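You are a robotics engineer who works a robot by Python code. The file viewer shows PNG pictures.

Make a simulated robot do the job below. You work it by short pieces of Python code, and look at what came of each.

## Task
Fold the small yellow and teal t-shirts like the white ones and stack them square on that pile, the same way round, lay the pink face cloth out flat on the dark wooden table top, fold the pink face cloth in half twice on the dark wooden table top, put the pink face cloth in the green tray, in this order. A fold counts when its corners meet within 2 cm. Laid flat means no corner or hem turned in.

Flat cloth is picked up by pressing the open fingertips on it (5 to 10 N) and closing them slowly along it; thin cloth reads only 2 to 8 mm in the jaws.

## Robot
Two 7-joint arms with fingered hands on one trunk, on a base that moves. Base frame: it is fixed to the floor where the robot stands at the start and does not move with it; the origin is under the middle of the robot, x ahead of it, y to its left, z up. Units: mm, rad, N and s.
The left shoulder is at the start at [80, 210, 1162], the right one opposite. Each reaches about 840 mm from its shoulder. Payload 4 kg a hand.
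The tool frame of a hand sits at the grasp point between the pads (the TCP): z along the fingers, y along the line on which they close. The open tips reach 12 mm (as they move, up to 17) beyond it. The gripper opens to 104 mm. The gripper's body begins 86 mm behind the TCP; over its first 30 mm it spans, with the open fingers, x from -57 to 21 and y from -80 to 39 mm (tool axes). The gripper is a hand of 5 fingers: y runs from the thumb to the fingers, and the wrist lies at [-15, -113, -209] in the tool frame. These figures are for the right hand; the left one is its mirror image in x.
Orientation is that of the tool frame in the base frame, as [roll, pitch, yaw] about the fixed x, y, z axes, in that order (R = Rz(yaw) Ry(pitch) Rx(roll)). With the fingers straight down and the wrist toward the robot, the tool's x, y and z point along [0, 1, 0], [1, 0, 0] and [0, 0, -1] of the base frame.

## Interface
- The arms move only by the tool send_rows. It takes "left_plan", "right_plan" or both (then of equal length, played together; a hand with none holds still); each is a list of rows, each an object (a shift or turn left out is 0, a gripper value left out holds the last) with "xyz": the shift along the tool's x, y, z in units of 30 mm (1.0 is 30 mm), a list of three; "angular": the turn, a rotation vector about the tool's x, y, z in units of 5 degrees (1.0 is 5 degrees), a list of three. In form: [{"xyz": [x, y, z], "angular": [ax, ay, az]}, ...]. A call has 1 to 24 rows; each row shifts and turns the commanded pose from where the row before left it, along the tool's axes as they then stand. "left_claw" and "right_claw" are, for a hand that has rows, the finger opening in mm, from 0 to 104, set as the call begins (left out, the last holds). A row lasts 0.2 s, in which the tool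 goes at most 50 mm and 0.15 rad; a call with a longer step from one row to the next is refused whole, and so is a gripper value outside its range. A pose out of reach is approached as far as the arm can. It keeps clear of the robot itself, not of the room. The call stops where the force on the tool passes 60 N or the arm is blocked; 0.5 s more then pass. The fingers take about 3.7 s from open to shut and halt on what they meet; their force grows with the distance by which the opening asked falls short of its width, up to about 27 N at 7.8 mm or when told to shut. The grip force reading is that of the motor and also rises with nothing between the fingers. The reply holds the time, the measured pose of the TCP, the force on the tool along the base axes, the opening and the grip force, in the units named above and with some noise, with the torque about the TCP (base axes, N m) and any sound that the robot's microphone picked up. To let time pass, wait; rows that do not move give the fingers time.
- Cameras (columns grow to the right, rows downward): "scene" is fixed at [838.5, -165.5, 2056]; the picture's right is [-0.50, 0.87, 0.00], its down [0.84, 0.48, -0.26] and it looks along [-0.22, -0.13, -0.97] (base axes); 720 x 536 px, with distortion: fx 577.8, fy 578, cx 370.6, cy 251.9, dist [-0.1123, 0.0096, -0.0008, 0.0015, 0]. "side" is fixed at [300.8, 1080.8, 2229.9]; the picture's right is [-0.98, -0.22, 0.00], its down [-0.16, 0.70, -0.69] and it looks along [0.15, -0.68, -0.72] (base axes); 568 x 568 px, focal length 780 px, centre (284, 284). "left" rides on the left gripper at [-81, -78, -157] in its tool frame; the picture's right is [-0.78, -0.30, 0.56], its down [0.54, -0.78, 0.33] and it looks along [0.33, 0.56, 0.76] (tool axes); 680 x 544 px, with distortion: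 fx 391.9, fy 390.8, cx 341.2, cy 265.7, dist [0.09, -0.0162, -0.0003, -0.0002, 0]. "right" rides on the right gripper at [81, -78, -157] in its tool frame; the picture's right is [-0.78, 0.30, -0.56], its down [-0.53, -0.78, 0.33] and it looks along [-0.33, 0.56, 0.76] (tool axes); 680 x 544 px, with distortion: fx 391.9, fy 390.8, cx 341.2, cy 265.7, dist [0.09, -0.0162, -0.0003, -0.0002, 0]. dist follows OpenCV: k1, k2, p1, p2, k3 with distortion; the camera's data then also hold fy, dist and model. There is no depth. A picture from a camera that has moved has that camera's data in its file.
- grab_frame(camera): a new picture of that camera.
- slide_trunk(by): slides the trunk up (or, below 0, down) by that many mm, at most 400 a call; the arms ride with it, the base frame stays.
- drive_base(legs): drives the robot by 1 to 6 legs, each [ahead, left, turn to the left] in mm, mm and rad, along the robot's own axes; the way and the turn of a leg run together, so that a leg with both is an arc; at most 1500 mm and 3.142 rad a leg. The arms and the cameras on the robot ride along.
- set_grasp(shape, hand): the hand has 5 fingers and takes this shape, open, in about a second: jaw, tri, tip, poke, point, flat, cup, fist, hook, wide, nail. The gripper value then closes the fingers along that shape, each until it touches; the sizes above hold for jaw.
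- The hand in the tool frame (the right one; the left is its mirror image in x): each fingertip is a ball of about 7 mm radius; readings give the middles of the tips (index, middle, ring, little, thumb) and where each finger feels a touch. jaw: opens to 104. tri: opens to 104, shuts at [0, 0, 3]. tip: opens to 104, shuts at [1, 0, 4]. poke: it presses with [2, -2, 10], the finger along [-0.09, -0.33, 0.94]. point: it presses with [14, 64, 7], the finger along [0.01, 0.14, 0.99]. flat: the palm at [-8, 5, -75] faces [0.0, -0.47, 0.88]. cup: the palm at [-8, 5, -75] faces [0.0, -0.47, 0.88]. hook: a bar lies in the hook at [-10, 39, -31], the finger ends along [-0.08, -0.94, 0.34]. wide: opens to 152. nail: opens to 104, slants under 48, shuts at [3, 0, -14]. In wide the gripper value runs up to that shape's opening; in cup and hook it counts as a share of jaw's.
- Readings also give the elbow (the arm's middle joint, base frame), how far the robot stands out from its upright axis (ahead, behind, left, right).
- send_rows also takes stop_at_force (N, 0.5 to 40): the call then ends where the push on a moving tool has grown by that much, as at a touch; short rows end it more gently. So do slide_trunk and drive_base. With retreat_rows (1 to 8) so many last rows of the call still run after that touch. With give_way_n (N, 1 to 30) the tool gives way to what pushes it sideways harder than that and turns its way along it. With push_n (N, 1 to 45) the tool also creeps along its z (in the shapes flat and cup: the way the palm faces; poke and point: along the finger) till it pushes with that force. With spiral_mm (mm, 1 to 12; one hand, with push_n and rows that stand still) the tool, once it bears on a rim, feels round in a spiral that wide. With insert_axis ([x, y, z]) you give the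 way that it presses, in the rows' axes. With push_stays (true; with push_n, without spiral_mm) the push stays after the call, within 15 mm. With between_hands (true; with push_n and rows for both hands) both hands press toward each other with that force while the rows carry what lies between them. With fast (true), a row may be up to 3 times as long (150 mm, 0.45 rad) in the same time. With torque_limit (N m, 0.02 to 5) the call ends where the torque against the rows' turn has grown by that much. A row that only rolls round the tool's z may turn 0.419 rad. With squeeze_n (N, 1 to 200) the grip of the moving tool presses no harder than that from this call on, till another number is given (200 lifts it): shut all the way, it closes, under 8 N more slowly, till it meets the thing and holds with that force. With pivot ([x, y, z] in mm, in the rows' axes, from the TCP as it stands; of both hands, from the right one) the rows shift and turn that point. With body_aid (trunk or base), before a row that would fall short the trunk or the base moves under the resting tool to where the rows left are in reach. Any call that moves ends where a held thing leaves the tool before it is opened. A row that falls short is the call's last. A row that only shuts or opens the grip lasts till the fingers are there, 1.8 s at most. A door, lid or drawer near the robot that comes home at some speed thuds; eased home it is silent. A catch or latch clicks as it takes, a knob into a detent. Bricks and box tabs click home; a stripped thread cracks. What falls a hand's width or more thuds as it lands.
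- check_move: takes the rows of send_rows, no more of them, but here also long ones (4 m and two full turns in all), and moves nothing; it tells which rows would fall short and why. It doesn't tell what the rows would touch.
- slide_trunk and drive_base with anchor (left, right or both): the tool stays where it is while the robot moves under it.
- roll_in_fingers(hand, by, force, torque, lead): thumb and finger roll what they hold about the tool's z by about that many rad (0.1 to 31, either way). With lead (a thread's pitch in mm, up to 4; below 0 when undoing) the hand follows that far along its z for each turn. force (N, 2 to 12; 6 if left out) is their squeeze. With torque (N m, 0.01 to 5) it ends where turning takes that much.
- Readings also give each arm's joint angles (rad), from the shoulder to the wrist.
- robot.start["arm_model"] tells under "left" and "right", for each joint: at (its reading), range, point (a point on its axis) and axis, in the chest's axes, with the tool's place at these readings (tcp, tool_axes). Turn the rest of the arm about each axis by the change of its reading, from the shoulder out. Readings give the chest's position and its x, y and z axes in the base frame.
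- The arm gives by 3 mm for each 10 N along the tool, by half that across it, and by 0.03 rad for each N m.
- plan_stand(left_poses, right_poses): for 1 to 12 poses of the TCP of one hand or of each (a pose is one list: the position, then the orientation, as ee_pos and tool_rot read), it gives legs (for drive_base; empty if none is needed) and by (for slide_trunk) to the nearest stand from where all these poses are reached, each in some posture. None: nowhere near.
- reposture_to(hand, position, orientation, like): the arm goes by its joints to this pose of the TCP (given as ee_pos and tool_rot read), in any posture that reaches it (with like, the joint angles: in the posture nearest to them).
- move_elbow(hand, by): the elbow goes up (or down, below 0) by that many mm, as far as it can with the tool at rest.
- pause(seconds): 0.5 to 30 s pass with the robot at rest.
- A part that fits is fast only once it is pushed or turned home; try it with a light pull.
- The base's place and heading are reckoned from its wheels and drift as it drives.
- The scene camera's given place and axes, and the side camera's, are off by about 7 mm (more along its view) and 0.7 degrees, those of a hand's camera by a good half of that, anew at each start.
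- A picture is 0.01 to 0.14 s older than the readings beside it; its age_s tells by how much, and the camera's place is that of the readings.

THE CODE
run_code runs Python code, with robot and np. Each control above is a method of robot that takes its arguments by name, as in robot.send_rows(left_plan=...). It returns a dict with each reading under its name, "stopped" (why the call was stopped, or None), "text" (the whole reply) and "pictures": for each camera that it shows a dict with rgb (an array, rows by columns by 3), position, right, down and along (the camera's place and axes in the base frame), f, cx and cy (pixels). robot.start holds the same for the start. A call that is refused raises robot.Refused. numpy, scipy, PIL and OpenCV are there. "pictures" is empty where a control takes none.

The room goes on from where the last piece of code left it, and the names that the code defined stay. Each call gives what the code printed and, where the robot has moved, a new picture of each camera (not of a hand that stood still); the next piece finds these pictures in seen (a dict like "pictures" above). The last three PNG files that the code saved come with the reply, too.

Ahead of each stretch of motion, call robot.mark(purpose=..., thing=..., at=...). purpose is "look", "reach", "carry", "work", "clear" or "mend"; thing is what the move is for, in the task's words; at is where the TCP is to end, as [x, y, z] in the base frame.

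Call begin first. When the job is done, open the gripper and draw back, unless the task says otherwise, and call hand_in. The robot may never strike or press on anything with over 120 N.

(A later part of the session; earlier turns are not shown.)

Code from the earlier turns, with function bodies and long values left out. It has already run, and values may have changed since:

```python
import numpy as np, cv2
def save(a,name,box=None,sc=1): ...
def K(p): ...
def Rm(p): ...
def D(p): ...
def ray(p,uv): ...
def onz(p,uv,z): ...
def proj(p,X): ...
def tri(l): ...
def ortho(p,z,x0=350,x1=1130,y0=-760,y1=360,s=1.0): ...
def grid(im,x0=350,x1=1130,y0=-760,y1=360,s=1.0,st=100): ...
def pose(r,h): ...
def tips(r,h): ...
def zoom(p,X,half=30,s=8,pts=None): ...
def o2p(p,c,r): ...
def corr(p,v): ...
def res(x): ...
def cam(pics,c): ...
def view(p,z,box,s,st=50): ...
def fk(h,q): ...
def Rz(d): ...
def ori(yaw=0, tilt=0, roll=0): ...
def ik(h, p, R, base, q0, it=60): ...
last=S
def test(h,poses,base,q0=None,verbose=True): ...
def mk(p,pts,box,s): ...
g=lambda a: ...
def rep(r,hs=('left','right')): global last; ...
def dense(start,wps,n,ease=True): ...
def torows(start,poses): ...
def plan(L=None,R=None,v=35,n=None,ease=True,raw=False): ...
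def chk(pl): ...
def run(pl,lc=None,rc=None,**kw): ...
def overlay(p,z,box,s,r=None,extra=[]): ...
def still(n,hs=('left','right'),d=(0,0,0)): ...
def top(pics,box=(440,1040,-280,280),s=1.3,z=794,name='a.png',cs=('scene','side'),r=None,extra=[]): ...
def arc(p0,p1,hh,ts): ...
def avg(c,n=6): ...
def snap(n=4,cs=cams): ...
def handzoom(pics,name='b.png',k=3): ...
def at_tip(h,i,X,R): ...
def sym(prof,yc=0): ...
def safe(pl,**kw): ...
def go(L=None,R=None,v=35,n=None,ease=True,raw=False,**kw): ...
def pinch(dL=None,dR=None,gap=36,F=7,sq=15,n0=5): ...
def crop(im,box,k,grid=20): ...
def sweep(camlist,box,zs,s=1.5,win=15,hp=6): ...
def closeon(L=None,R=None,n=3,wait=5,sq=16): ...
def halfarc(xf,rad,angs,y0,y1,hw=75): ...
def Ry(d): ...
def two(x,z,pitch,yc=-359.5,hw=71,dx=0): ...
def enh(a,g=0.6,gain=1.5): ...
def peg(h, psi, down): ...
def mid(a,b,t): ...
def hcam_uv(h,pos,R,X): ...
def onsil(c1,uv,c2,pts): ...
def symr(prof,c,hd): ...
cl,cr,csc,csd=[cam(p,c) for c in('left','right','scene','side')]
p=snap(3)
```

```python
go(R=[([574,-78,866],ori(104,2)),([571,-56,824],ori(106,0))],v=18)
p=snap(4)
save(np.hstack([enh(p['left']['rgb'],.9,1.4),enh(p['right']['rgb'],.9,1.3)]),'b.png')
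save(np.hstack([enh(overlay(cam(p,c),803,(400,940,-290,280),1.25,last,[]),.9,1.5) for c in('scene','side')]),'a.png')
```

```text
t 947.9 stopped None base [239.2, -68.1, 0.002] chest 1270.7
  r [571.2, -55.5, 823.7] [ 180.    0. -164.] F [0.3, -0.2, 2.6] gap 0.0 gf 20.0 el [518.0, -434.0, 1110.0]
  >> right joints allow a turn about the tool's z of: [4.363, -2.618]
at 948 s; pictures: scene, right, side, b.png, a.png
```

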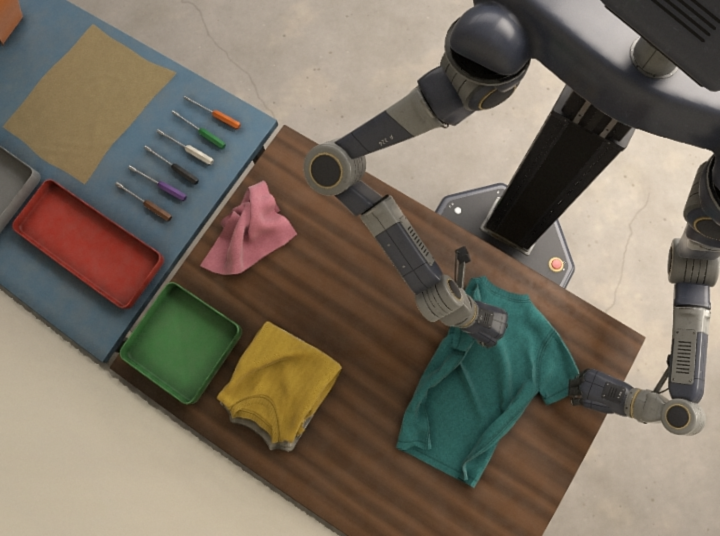

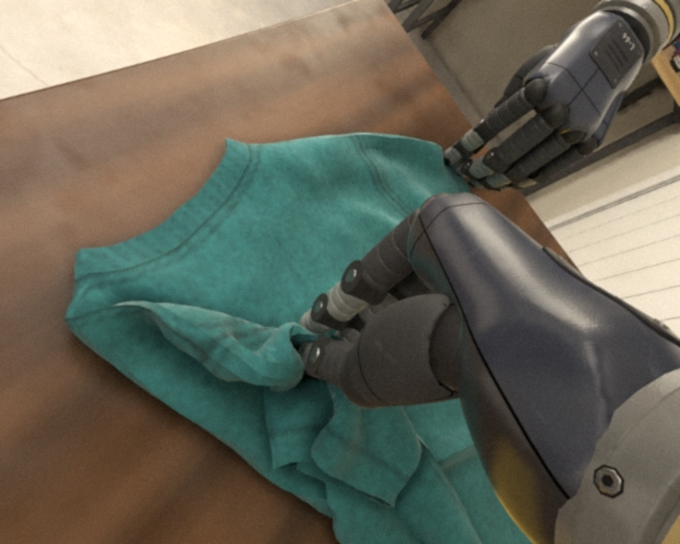

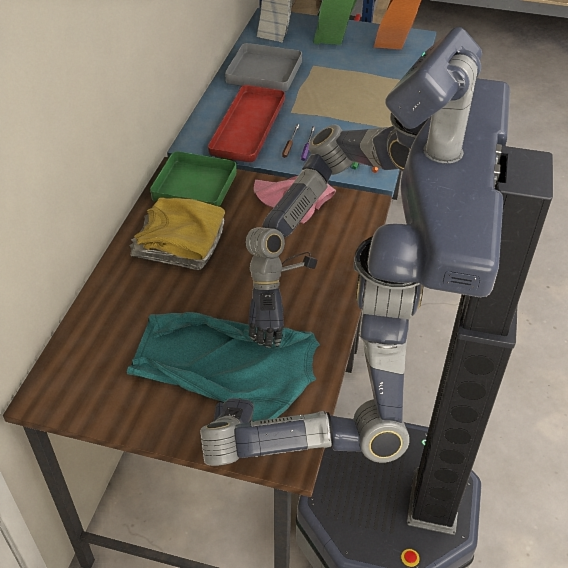

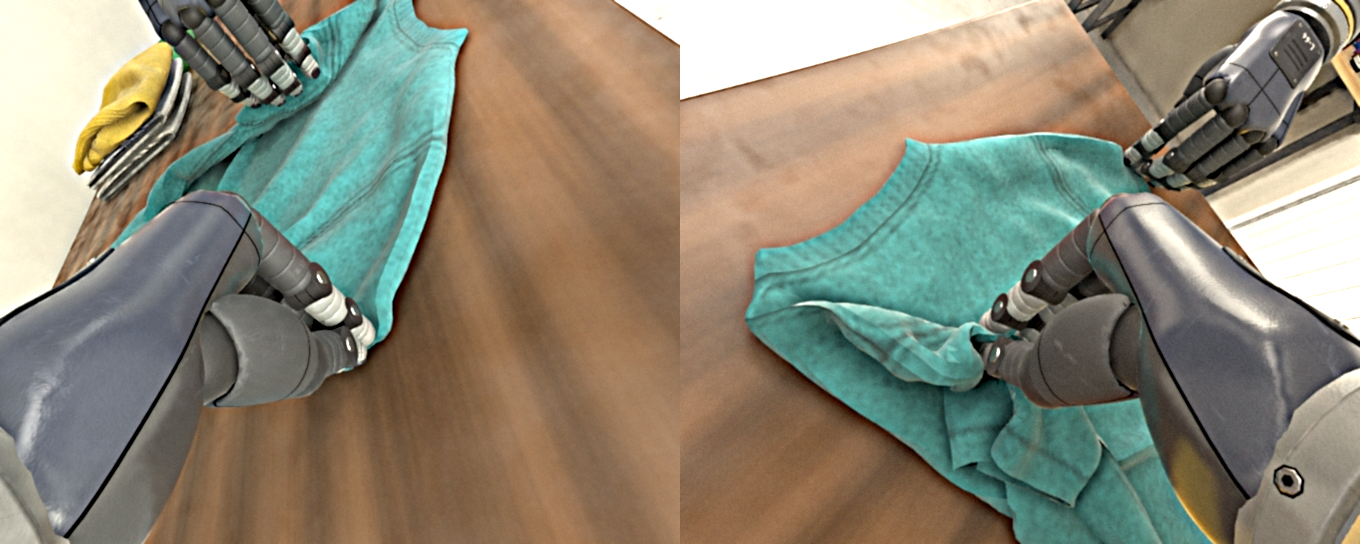

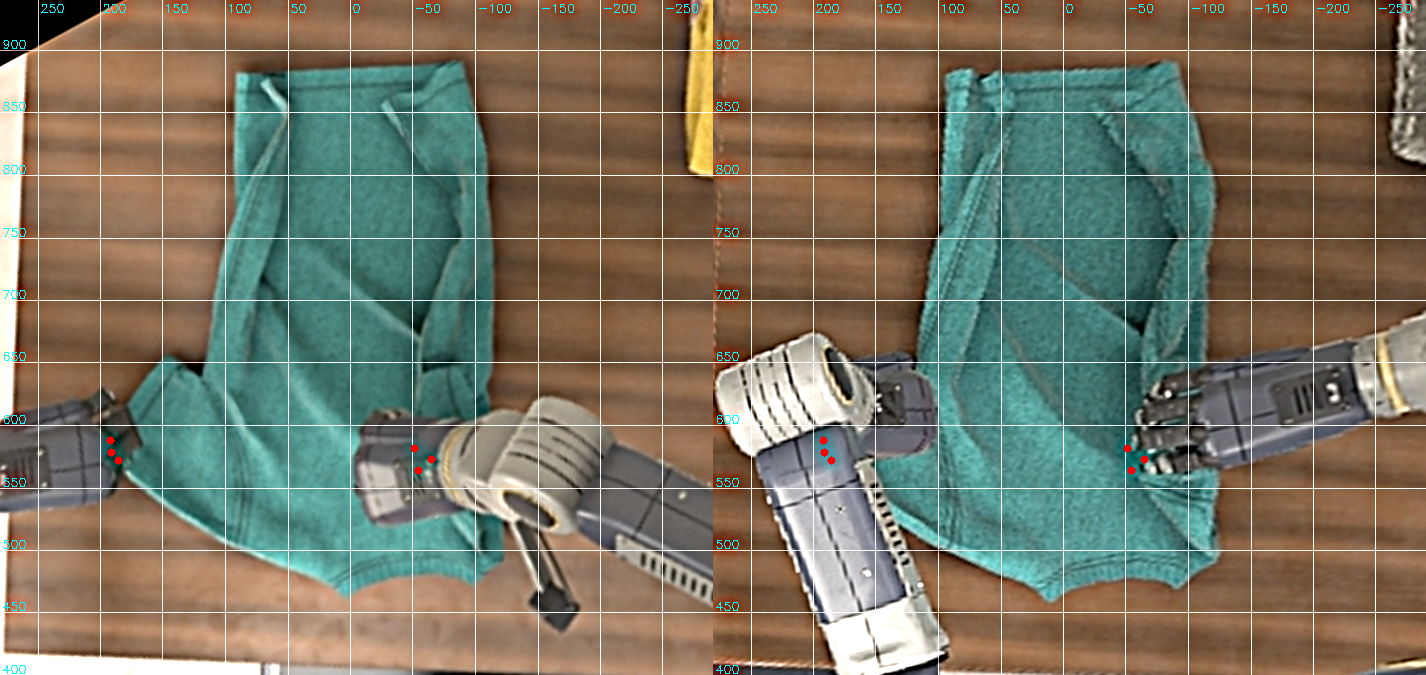

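```python
robot.mark(purpose='clear',thing='teal t-shirt',at=[690,-140,885])
pl=plan(R=[([571,-50,828],ori(106,0))],L=[([576,190,806],ori(-84,10)),([578,194,822],ori(-84,12))],n=4)
for k in pl: pl[k]+=[{'xyz':[0,0,0]}]*3
run(pl,rc=36,lc=38)
go(R=[([574,-52,870],ori(104,2)),([630,-95,900],ori(95,8)),([700,-135,885],ori(88,10))],L=[([580,198,835],ori(-88,12)),([582,200,845],ori(-92,12)),([583,200,845],ori(-95,12))],v=28)
p=snap(4)
save(np.hstack([enh(p['left']['rgb'],.9,1.4),enh(p['right']['rgb'],.9,1.3)]),'b.png')
save(np.hstack([enh(overlay(cam(p,c),803,(400,940,-290,280),1.25,last,[]),.9,1.5) for c in('scene','side')]),'a.png')
save(enh(overlay(cam(p,'left'),797,(500,680,80,260),4,last,[]),.9,1.5),'c.png')
```

```text
t 949.7 stopped None base [239.2, -68.1, 0.002] chest 1270.6
  l [577.7, 193.3, 819.4] [168.   0.   6.] F [-0.8, 0.1, -2.4] gap 35.7 gf 0.1 el [293.0, 246.0, 990.0]
  r [572.2, -49.8, 828.2] [ 180.   -0. -164.] F [1.1, 1.2, 0.6] gap 38.4 gf 0.0 el [521.0, -431.0, 1111.0]
  >> left_mean force: [-0.94, -0.42, -2.0] | right_mean force: [0.93, 0.9, 0.77] | left joints allow a turn about the tool's z of: [2.094, -3.316] | right joints allow a turn about the tool's z of: [4.363, -2.618]
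t 952.5 stopped None base [239.2, -68.1, 0.002] chest 1271.4
  l [583.8, 199.8, 845.6] [168.   0.  -5.] F [-0.6, -1.1, -0.6] gap 35.7 gf 0.1 el [317.0, 286.0, 1008.0]
  r [699.0, -135.7, 885.2] [170.   0. 178.] F [-1.1, 1.1, 1.0] gap 38.1 gf 0.0 el [480.0, -477.0, 1115.0]
  >> left joints allow a turn about the tool's z of: [1.92, -3.316] | right joints allow a turn about the tool's z of: [0.524, -2.269]
at 952 s; pictures: scene, right, left, side, b.png, a.png, c.png
```

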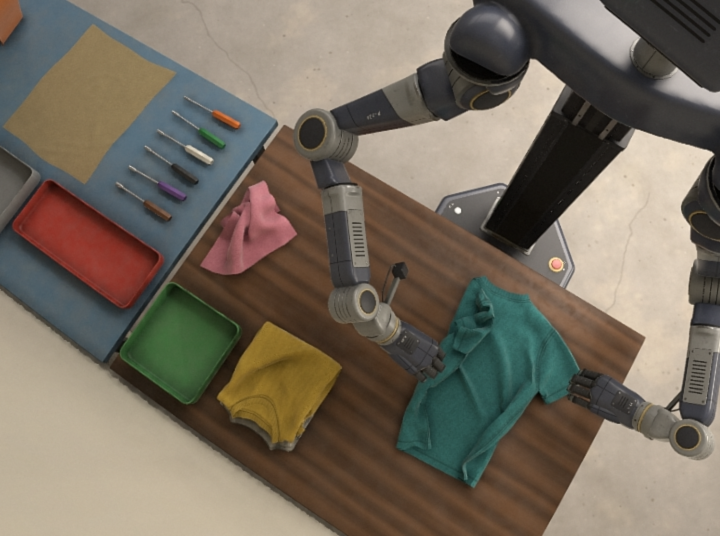

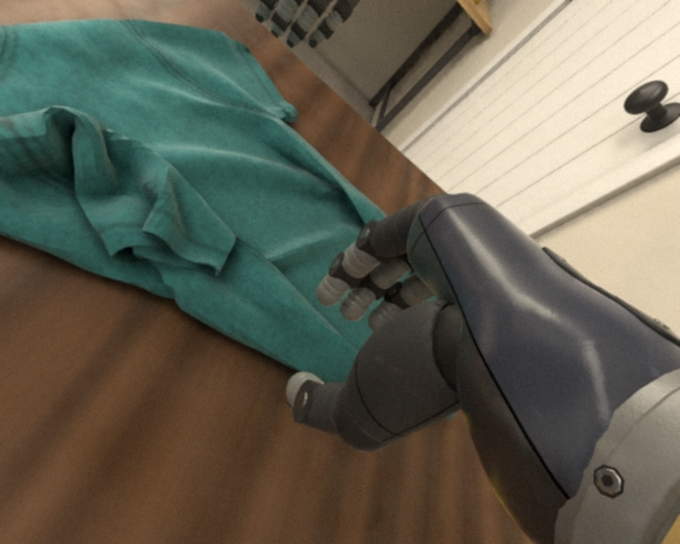

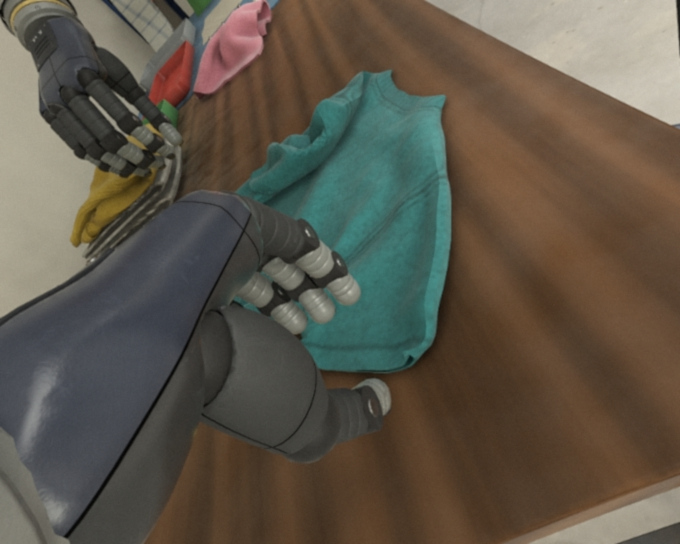

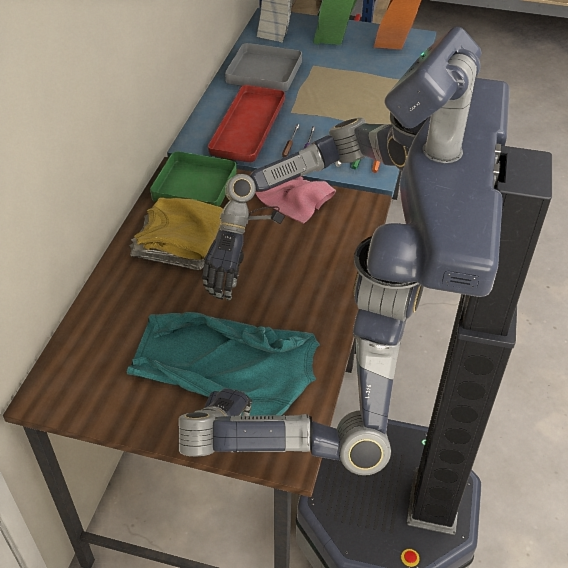

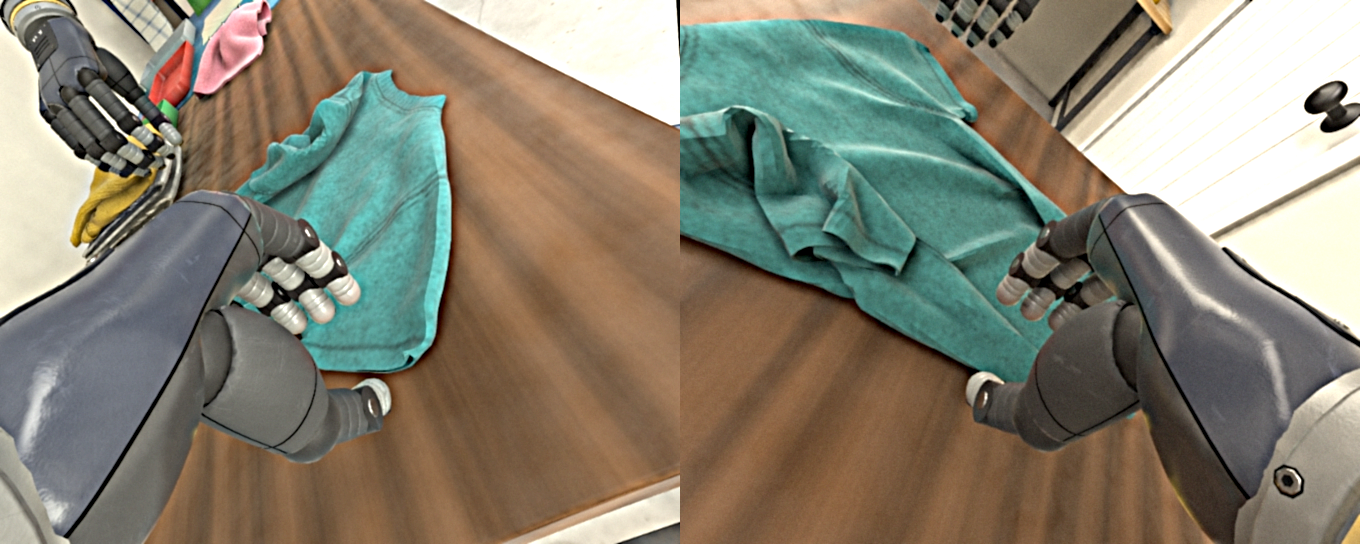

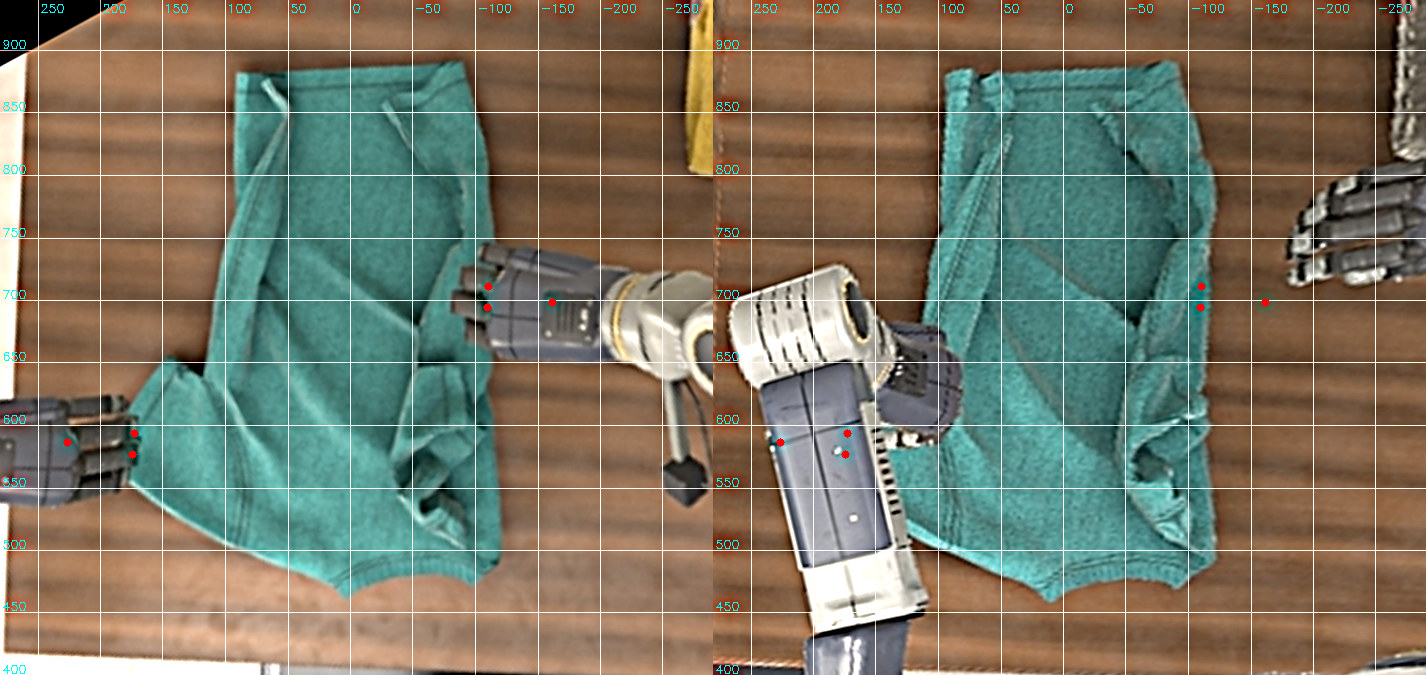

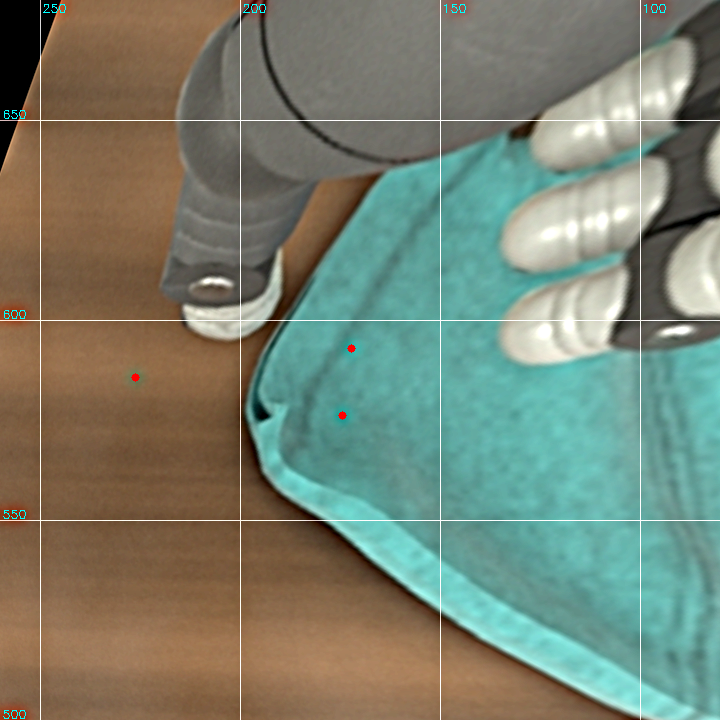

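```python
p=snap(4)
top(p,box=(420,960,-220,280),s=1.5,z=800,name='a.png',r=last)
save(p['left']['rgb'],'b.png'); save(p['right']['rgb'],'c.png')
print(pose(last,'left')[0],pose(last,'right')[0]); print(tips(last,'left'))
```

```text
[583.8 199.8 845.6] [ 699.  -135.7  885.2]
[[576.05639563 174.37005659 847.53250344]
 [592.93156791 172.18525038 846.87282011]
 [608.0497842  171.53669096 849.91894996]
 [624.00020274 170.40900767 862.65207521]
 [585.74833848 226.08144451 837.29098975]]
at 952 s; pictures: a.png, b.png, c.png
```

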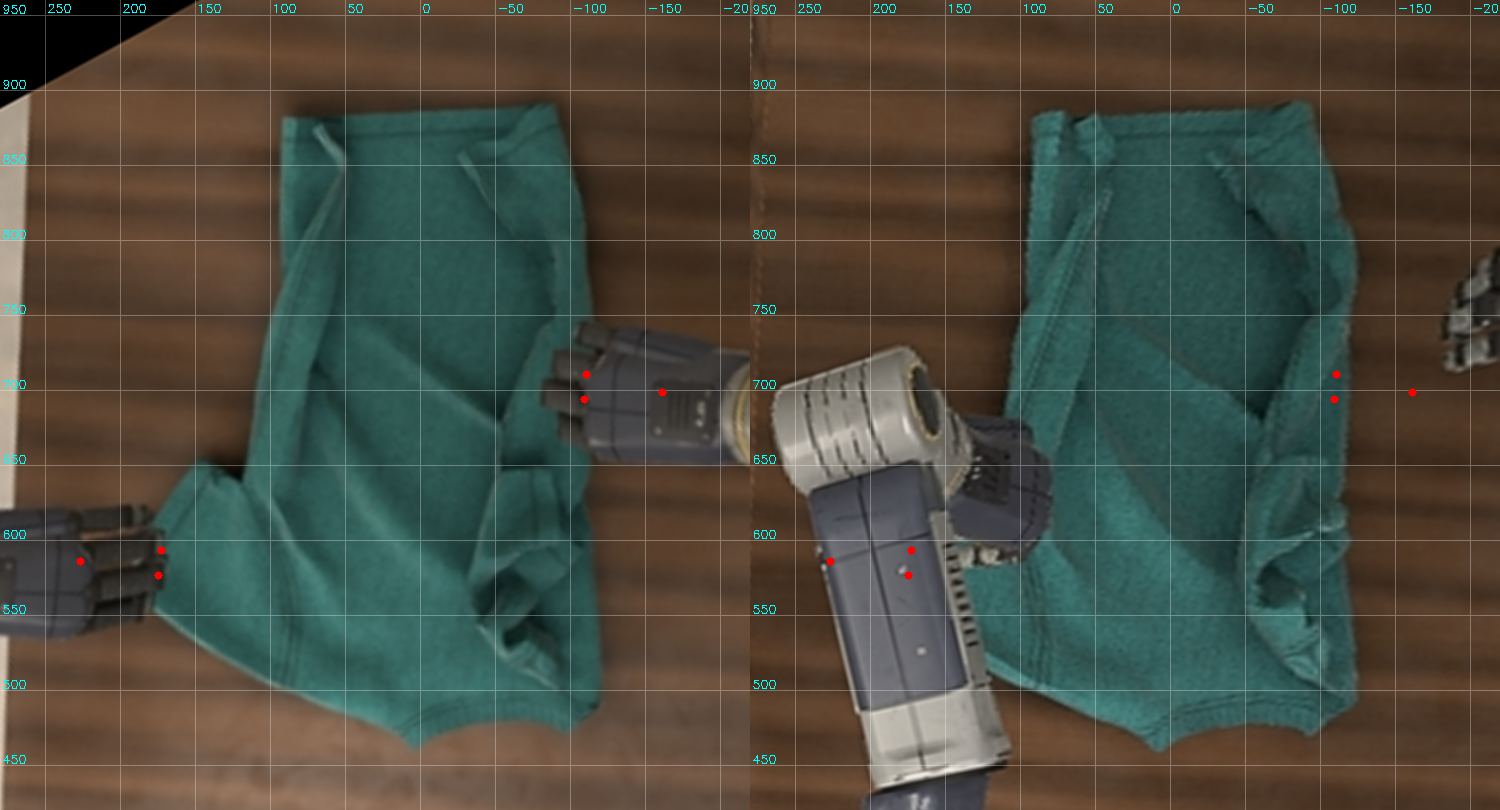

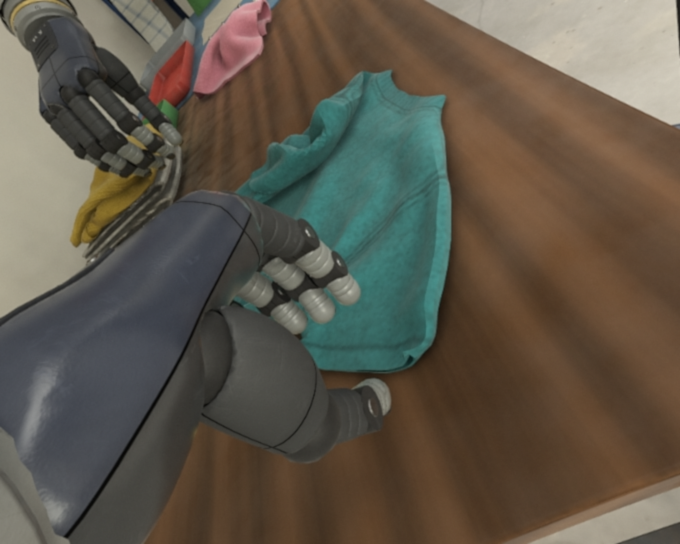

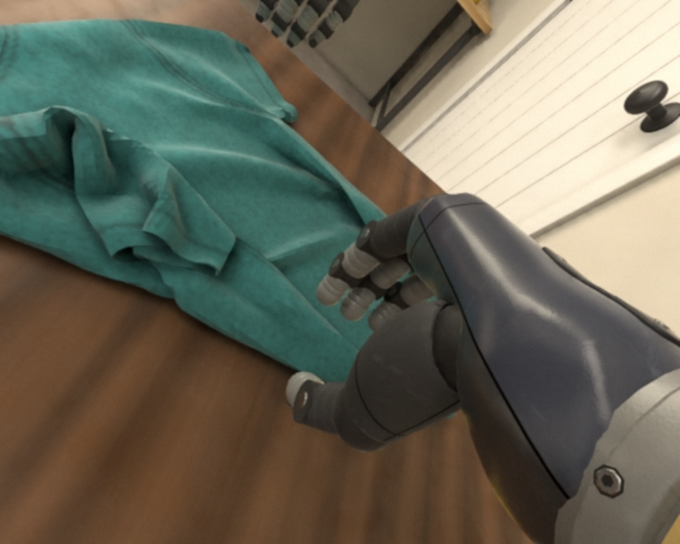

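```python
save(np.hstack([overlay(cam(p,'left'),z,(480,680,100,260),4,None,[]) for z in (794,802)]),'a.png')
save(crop(p['left']['rgb'],(280,220,480,440),4),'b.png')
```

```text
at 952 s; pictures: a.png, b.png
```

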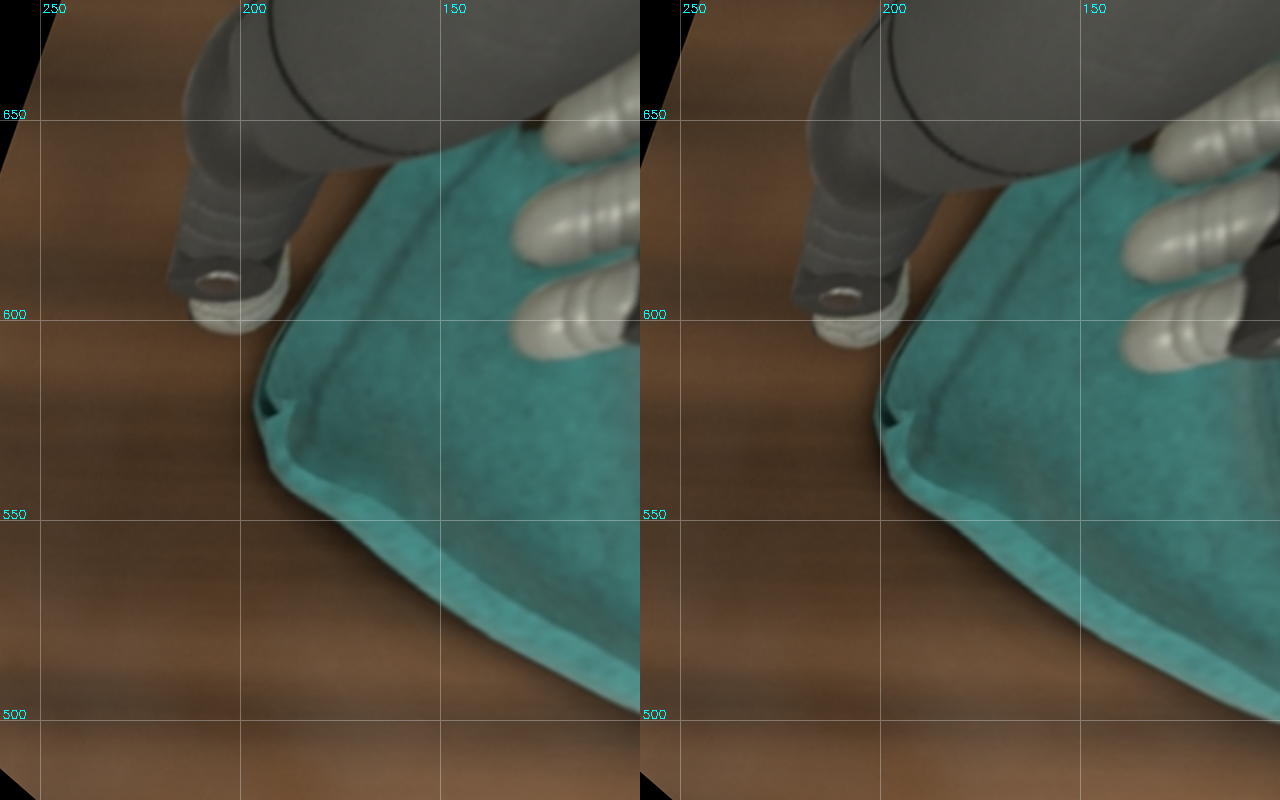

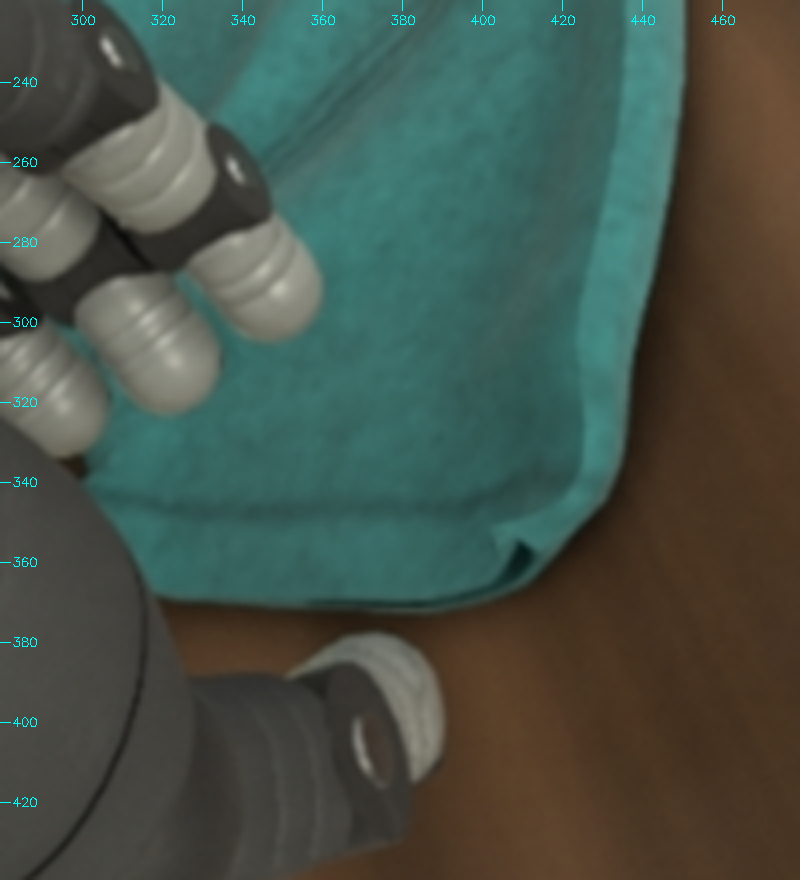

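```python
robot.mark(purpose='mend',thing='teal t-shirt left sleeve',at=[580,181,808])
r=go(L=[([581,186,826],ori(-97,10)),([580,181,810],ori(-97,10))],v=14,lc=42)
print(tips(r,'left').round())
r=pinch(5,None,gap=42,F=7,sq=18,n0=4)
print(pose(last,'left')[0])
```

```text
t 953.8 stopped None base [239.2, -68.1, 0.002] chest 1271.4
  l [579.4, 180.4, 809.5] [170.  -0.  -7.] F [-1.2, 0.2, 0.8] gap 40.8 gf 0.1 el [314.0, 269.0, 999.0]
  >> left joints allow a turn about the tool's z of: [2.094, -3.665]
[[570. 153. 811.]
 [586. 150. 811.]
 [603. 148. 814.]
 [618. 148. 827.]
 [583. 209. 802.]]
t 955.1 stopped None base [239.2, -68.1, 0.002] chest 1271.4
  l [579.7, 180.1, 806.8] [170.  -0.  -7.] F [-1.2, 1.2, 7.6] gap 42.3 gf 0.1 el [314.0, 268.1, 998.9]
  >> left_mean force: [-0.9, 1.29, 4.73] | left_touch: [-, -, -, -, [-3.7, -31.8, 12.0]] | right_mean force: [-0.52, 0.92, 1.11] | left joints allow a turn about the tool's z of: [1.92, -3.665]
t 959.4 stopped None base [239.2, -68.1, 0.002] chest 1271.5
  l [579.0, 174.4, 801.8] [170.  -1.  -7.] F [-0.1, 2.4, 7.3] gap 0.0 gf 17.7 el [313.0, 264.0, 997.0]
  >> left_mean force: [-0.41, 2.6, 5.62] | right_mean force: [0.05, 1.46, 0.54] | left joints allow a turn about the tool's z of: [1.92, -3.665]
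left tips y [-1.6, -1.3, 0.3, 2.3, 0.3]
[579.  174.4 801.8]
at 959 s; pictures: scene, left, side
```

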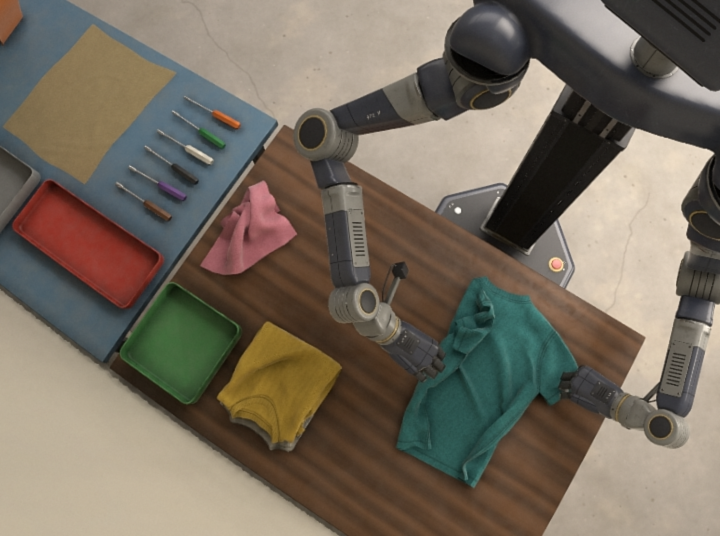

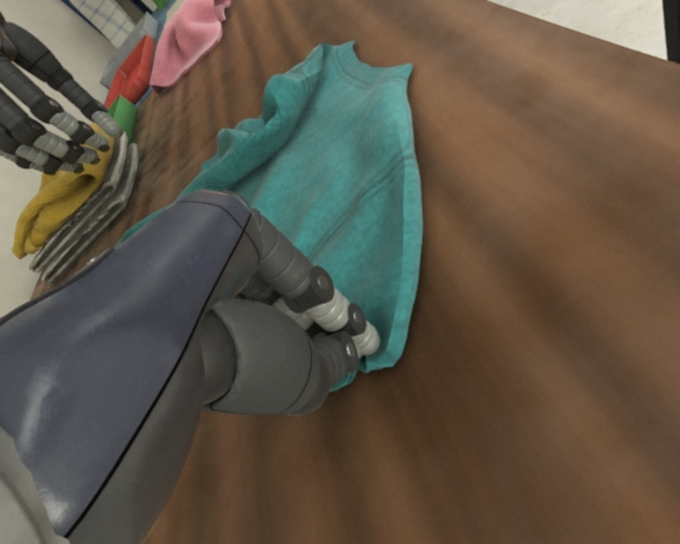

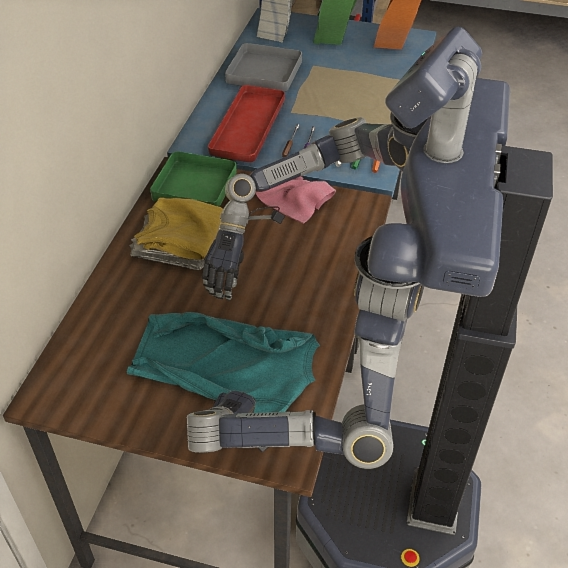

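```python
p=snap(3,('left','scene'))
save(crop(p['left']['rgb'],(260,220,460,420),4),'b.png')
save(overlay(cam(p,'left'),798,(480,680,100,260),4,None,[]),'a.png')
print(last['left_fingertips'],tips(last,'left').round(1))
```

```text
[[-7.1, -1.6, 2.1], [11.0, -1.3, 3.4], [27.1, 0.3, -0.3], [42.9, 2.3, -11.4], [1.9, 0.3, 0.0]] [[572.1 176.5 799.4]
 [590.  173.7 798.3]
 [605.9 170.9 802.4]
 [621.4 168.9 813.9]
 [580.8 173.9 801.9]]
at 959 s; pictures: b.png, a.png
```

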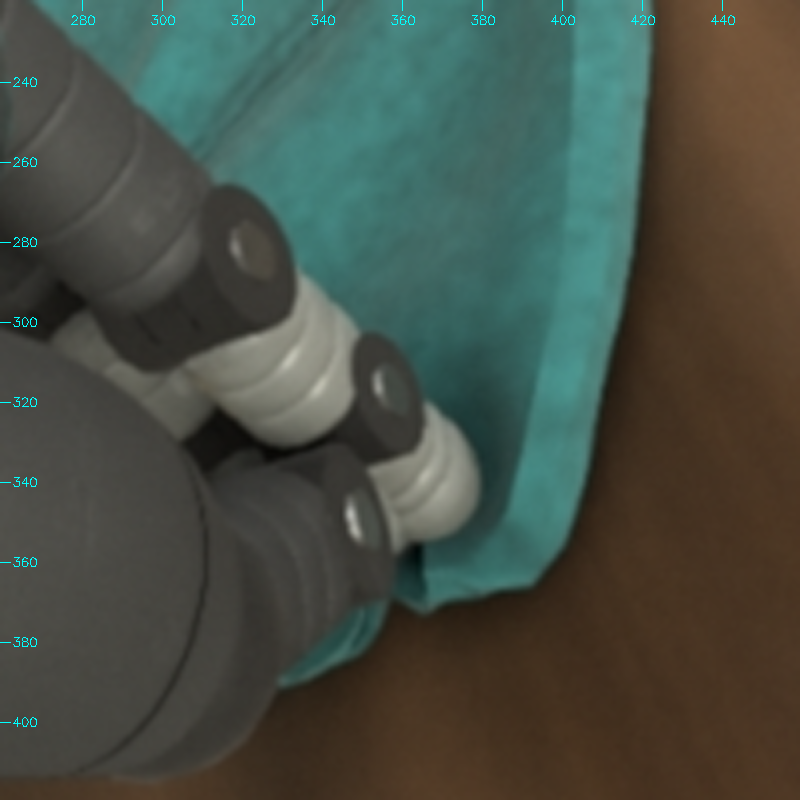

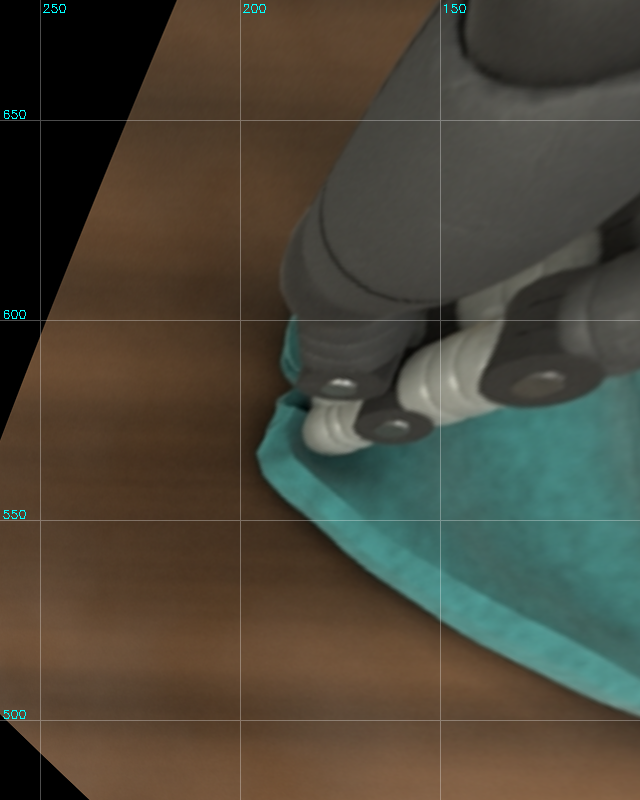

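```python
robot.mark(purpose='work',thing='teal t-shirt left sleeve',at=[579,170,828])
r=go(L=[([579,171,828],ori(-97,10))],v=10)
print(r['left_fingertips'])
save(crop(r['pictures']['left']['rgb'],(260,220,460,420),4),'b.png')
```

```text
t 960.7 stopped None base [239.2, -68.2, 0.002] chest 1271.4
  l [579.1, 170.4, 825.0] [170.   0.  -7.] F [-1.6, 0.7, -1.3] gap 0.0 gf 12.1 el [315.0, 266.0, 998.0]
  >> left joints allow a turn about the tool's z of: [2.094, -3.665]
[[-7.5, -0.3, 3.1], [10.7, 2.3, 3.8], [27.6, 1.4, 0.0], [43.5, 4.1, -12.4], [1.9, -0.5, 1.1]]
Traceback (most recent call last):
  File "code307", line 4, in <module>
    save(crop(r['pictures']['left']['rgb'],(260,220,460,420),4),'b.png')
              ~~~~~~~~~~~~~^^^^^^^^
KeyError: 'left'
at 961 s; pictures: scene, left, side
```

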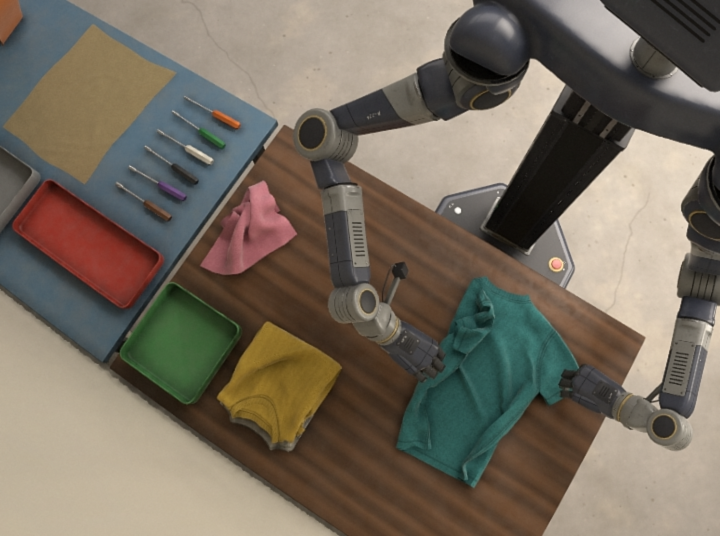

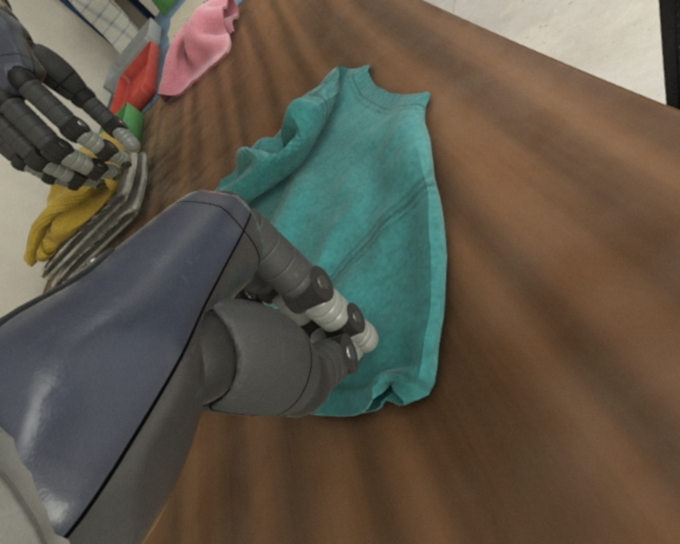

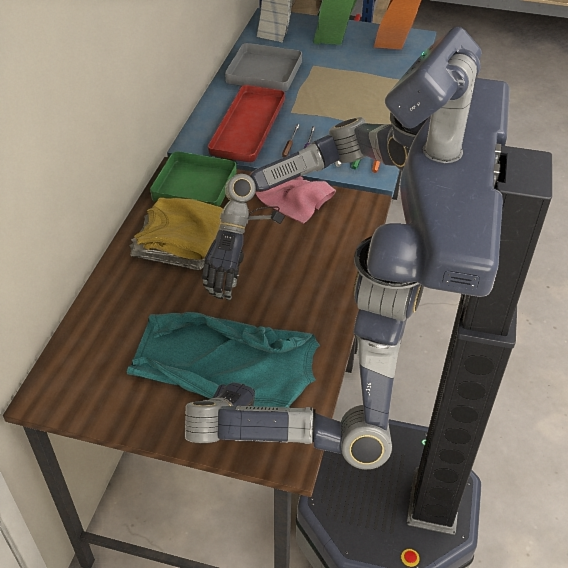

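```python
robot.mark(purpose='mend',thing='teal t-shirt left sleeve',at=[557,166,808])
r=go(L=[([566,170,830],ori(-72,9)),([557,168,824],ori(-54,8)),([557,167,810],ori(-52,8))],v=14,lc=38)
print(tips(r,'left').round())
p=snap(2,('left',))
save(crop(p['left']['rgb'],(260,220,460,420),4),'b.png')
```

```text
t 963.6 stopped None base [239.2, -68.1, 0.002] chest 1271.3
  l [556.6, 166.3, 809.7] [172.   0.  38.] F [-0.1, -0.1, 0.3] gap 37.8 gf 0.0 el [308.0, 42.0, 988.0]
  >> left joints allow a turn about the tool's z of: [3.84, -1.745]
[[568. 142. 810.]
 [582. 151. 810.]
 [594. 163. 813.]
 [606. 172. 825.]
 [541. 187. 803.]]
at 964 s; pictures: scene, left, side, b.png
```

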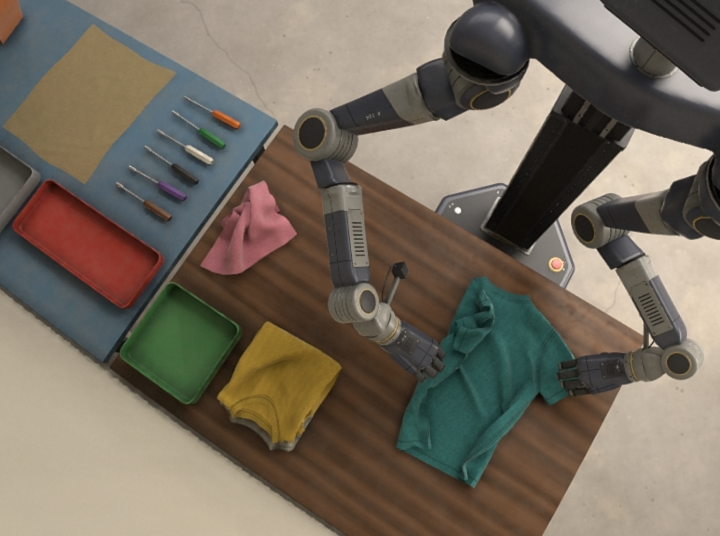

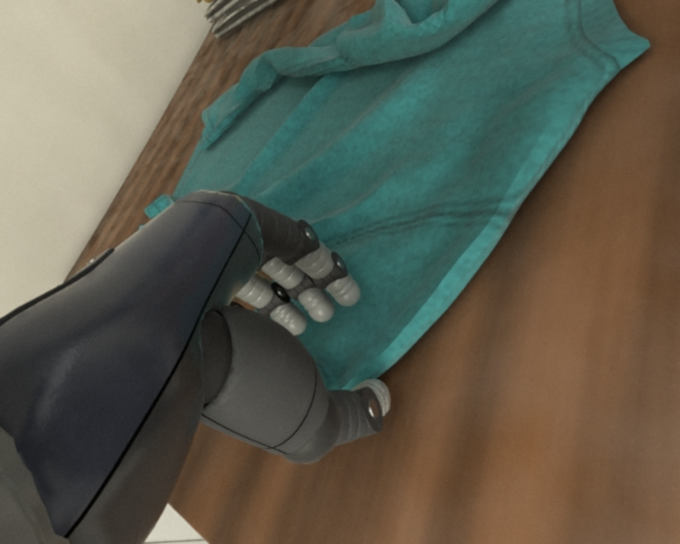

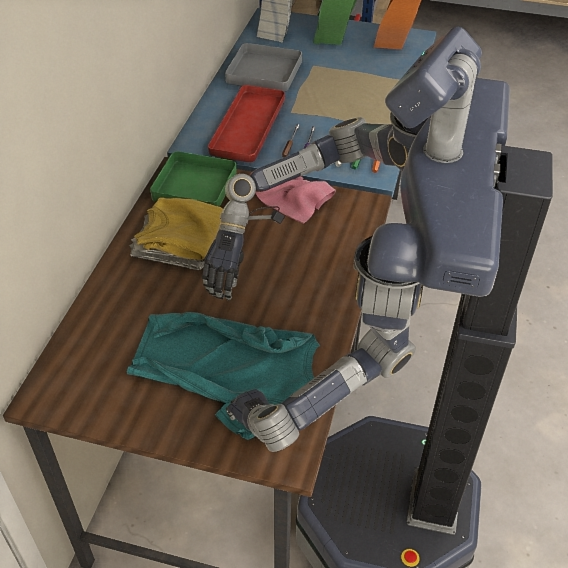

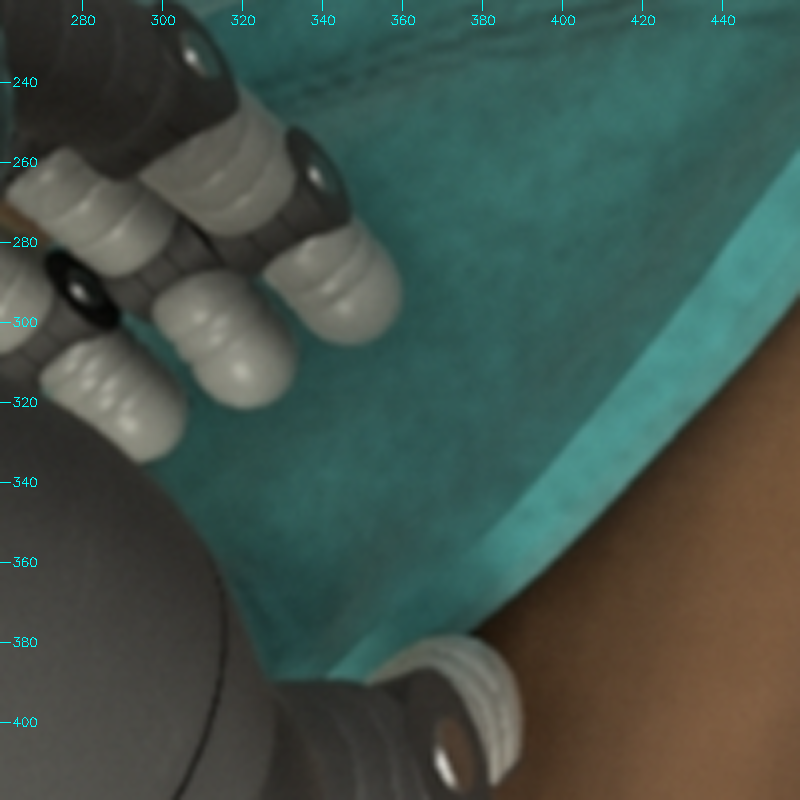

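```python
r=pinch(3,None,gap=38,F=7,sq=18,n0=4)
print(pose(last,'left')[0], r['left_fingertips'])
p=snap(2,('left',))
save(crop(p['left']['rgb'],(260,220,460,420),4),'b.png')
```

```text
t 964.6 stopped None base [239.1, -68.1, 0.002] chest 1271.4
  l [556.8, 165.9, 805.8] [172.  -0.  38.] F [-1.4, 2.4, 7.1] gap 38.4 gf 0.0 el [307.0, 41.0, 988.0]
  >> left_mean force: [-0.26, 1.28, 3.26] | left_touch: [-, -, -, -, [-3.8, -29.3, 12.7]] | right_mean force: [0.24, 1.73, -0.8] | left joints allow a turn about the tool's z of: [3.84, -1.745]
t 968.6 stopped None base [239.2, -68.1, 0.002] chest 1271.4
  l [559.0, 163.5, 803.8] [172.  -0.  38.] F [-1.5, 2.9, 8.4] gap 0.0 gf 17.8 el [307.0, 41.0, 988.0]
  >> left_mean force: [-2.14, 2.3, 6.6] | left_touch: [-, -, -, -, [0.4, -12.5, 11.4]] | right_mean force: [-0.6, 0.84, 1.4] | left joints allow a turn about the tool's z of: [3.84, -1.745]
left tips y [1.5, 0.2, -1.2, 1.9, -8.0]
[559.  163.5 803.8] [[-5.6, 1.5, 3.7], [11.1, 0.2, 4.2], [27.9, -1.2, 0.1], [41.3, 1.9, -11.7], [2.2, -8.0, 4.0]]
at 969 s; pictures: scene, left, side, b.png
```

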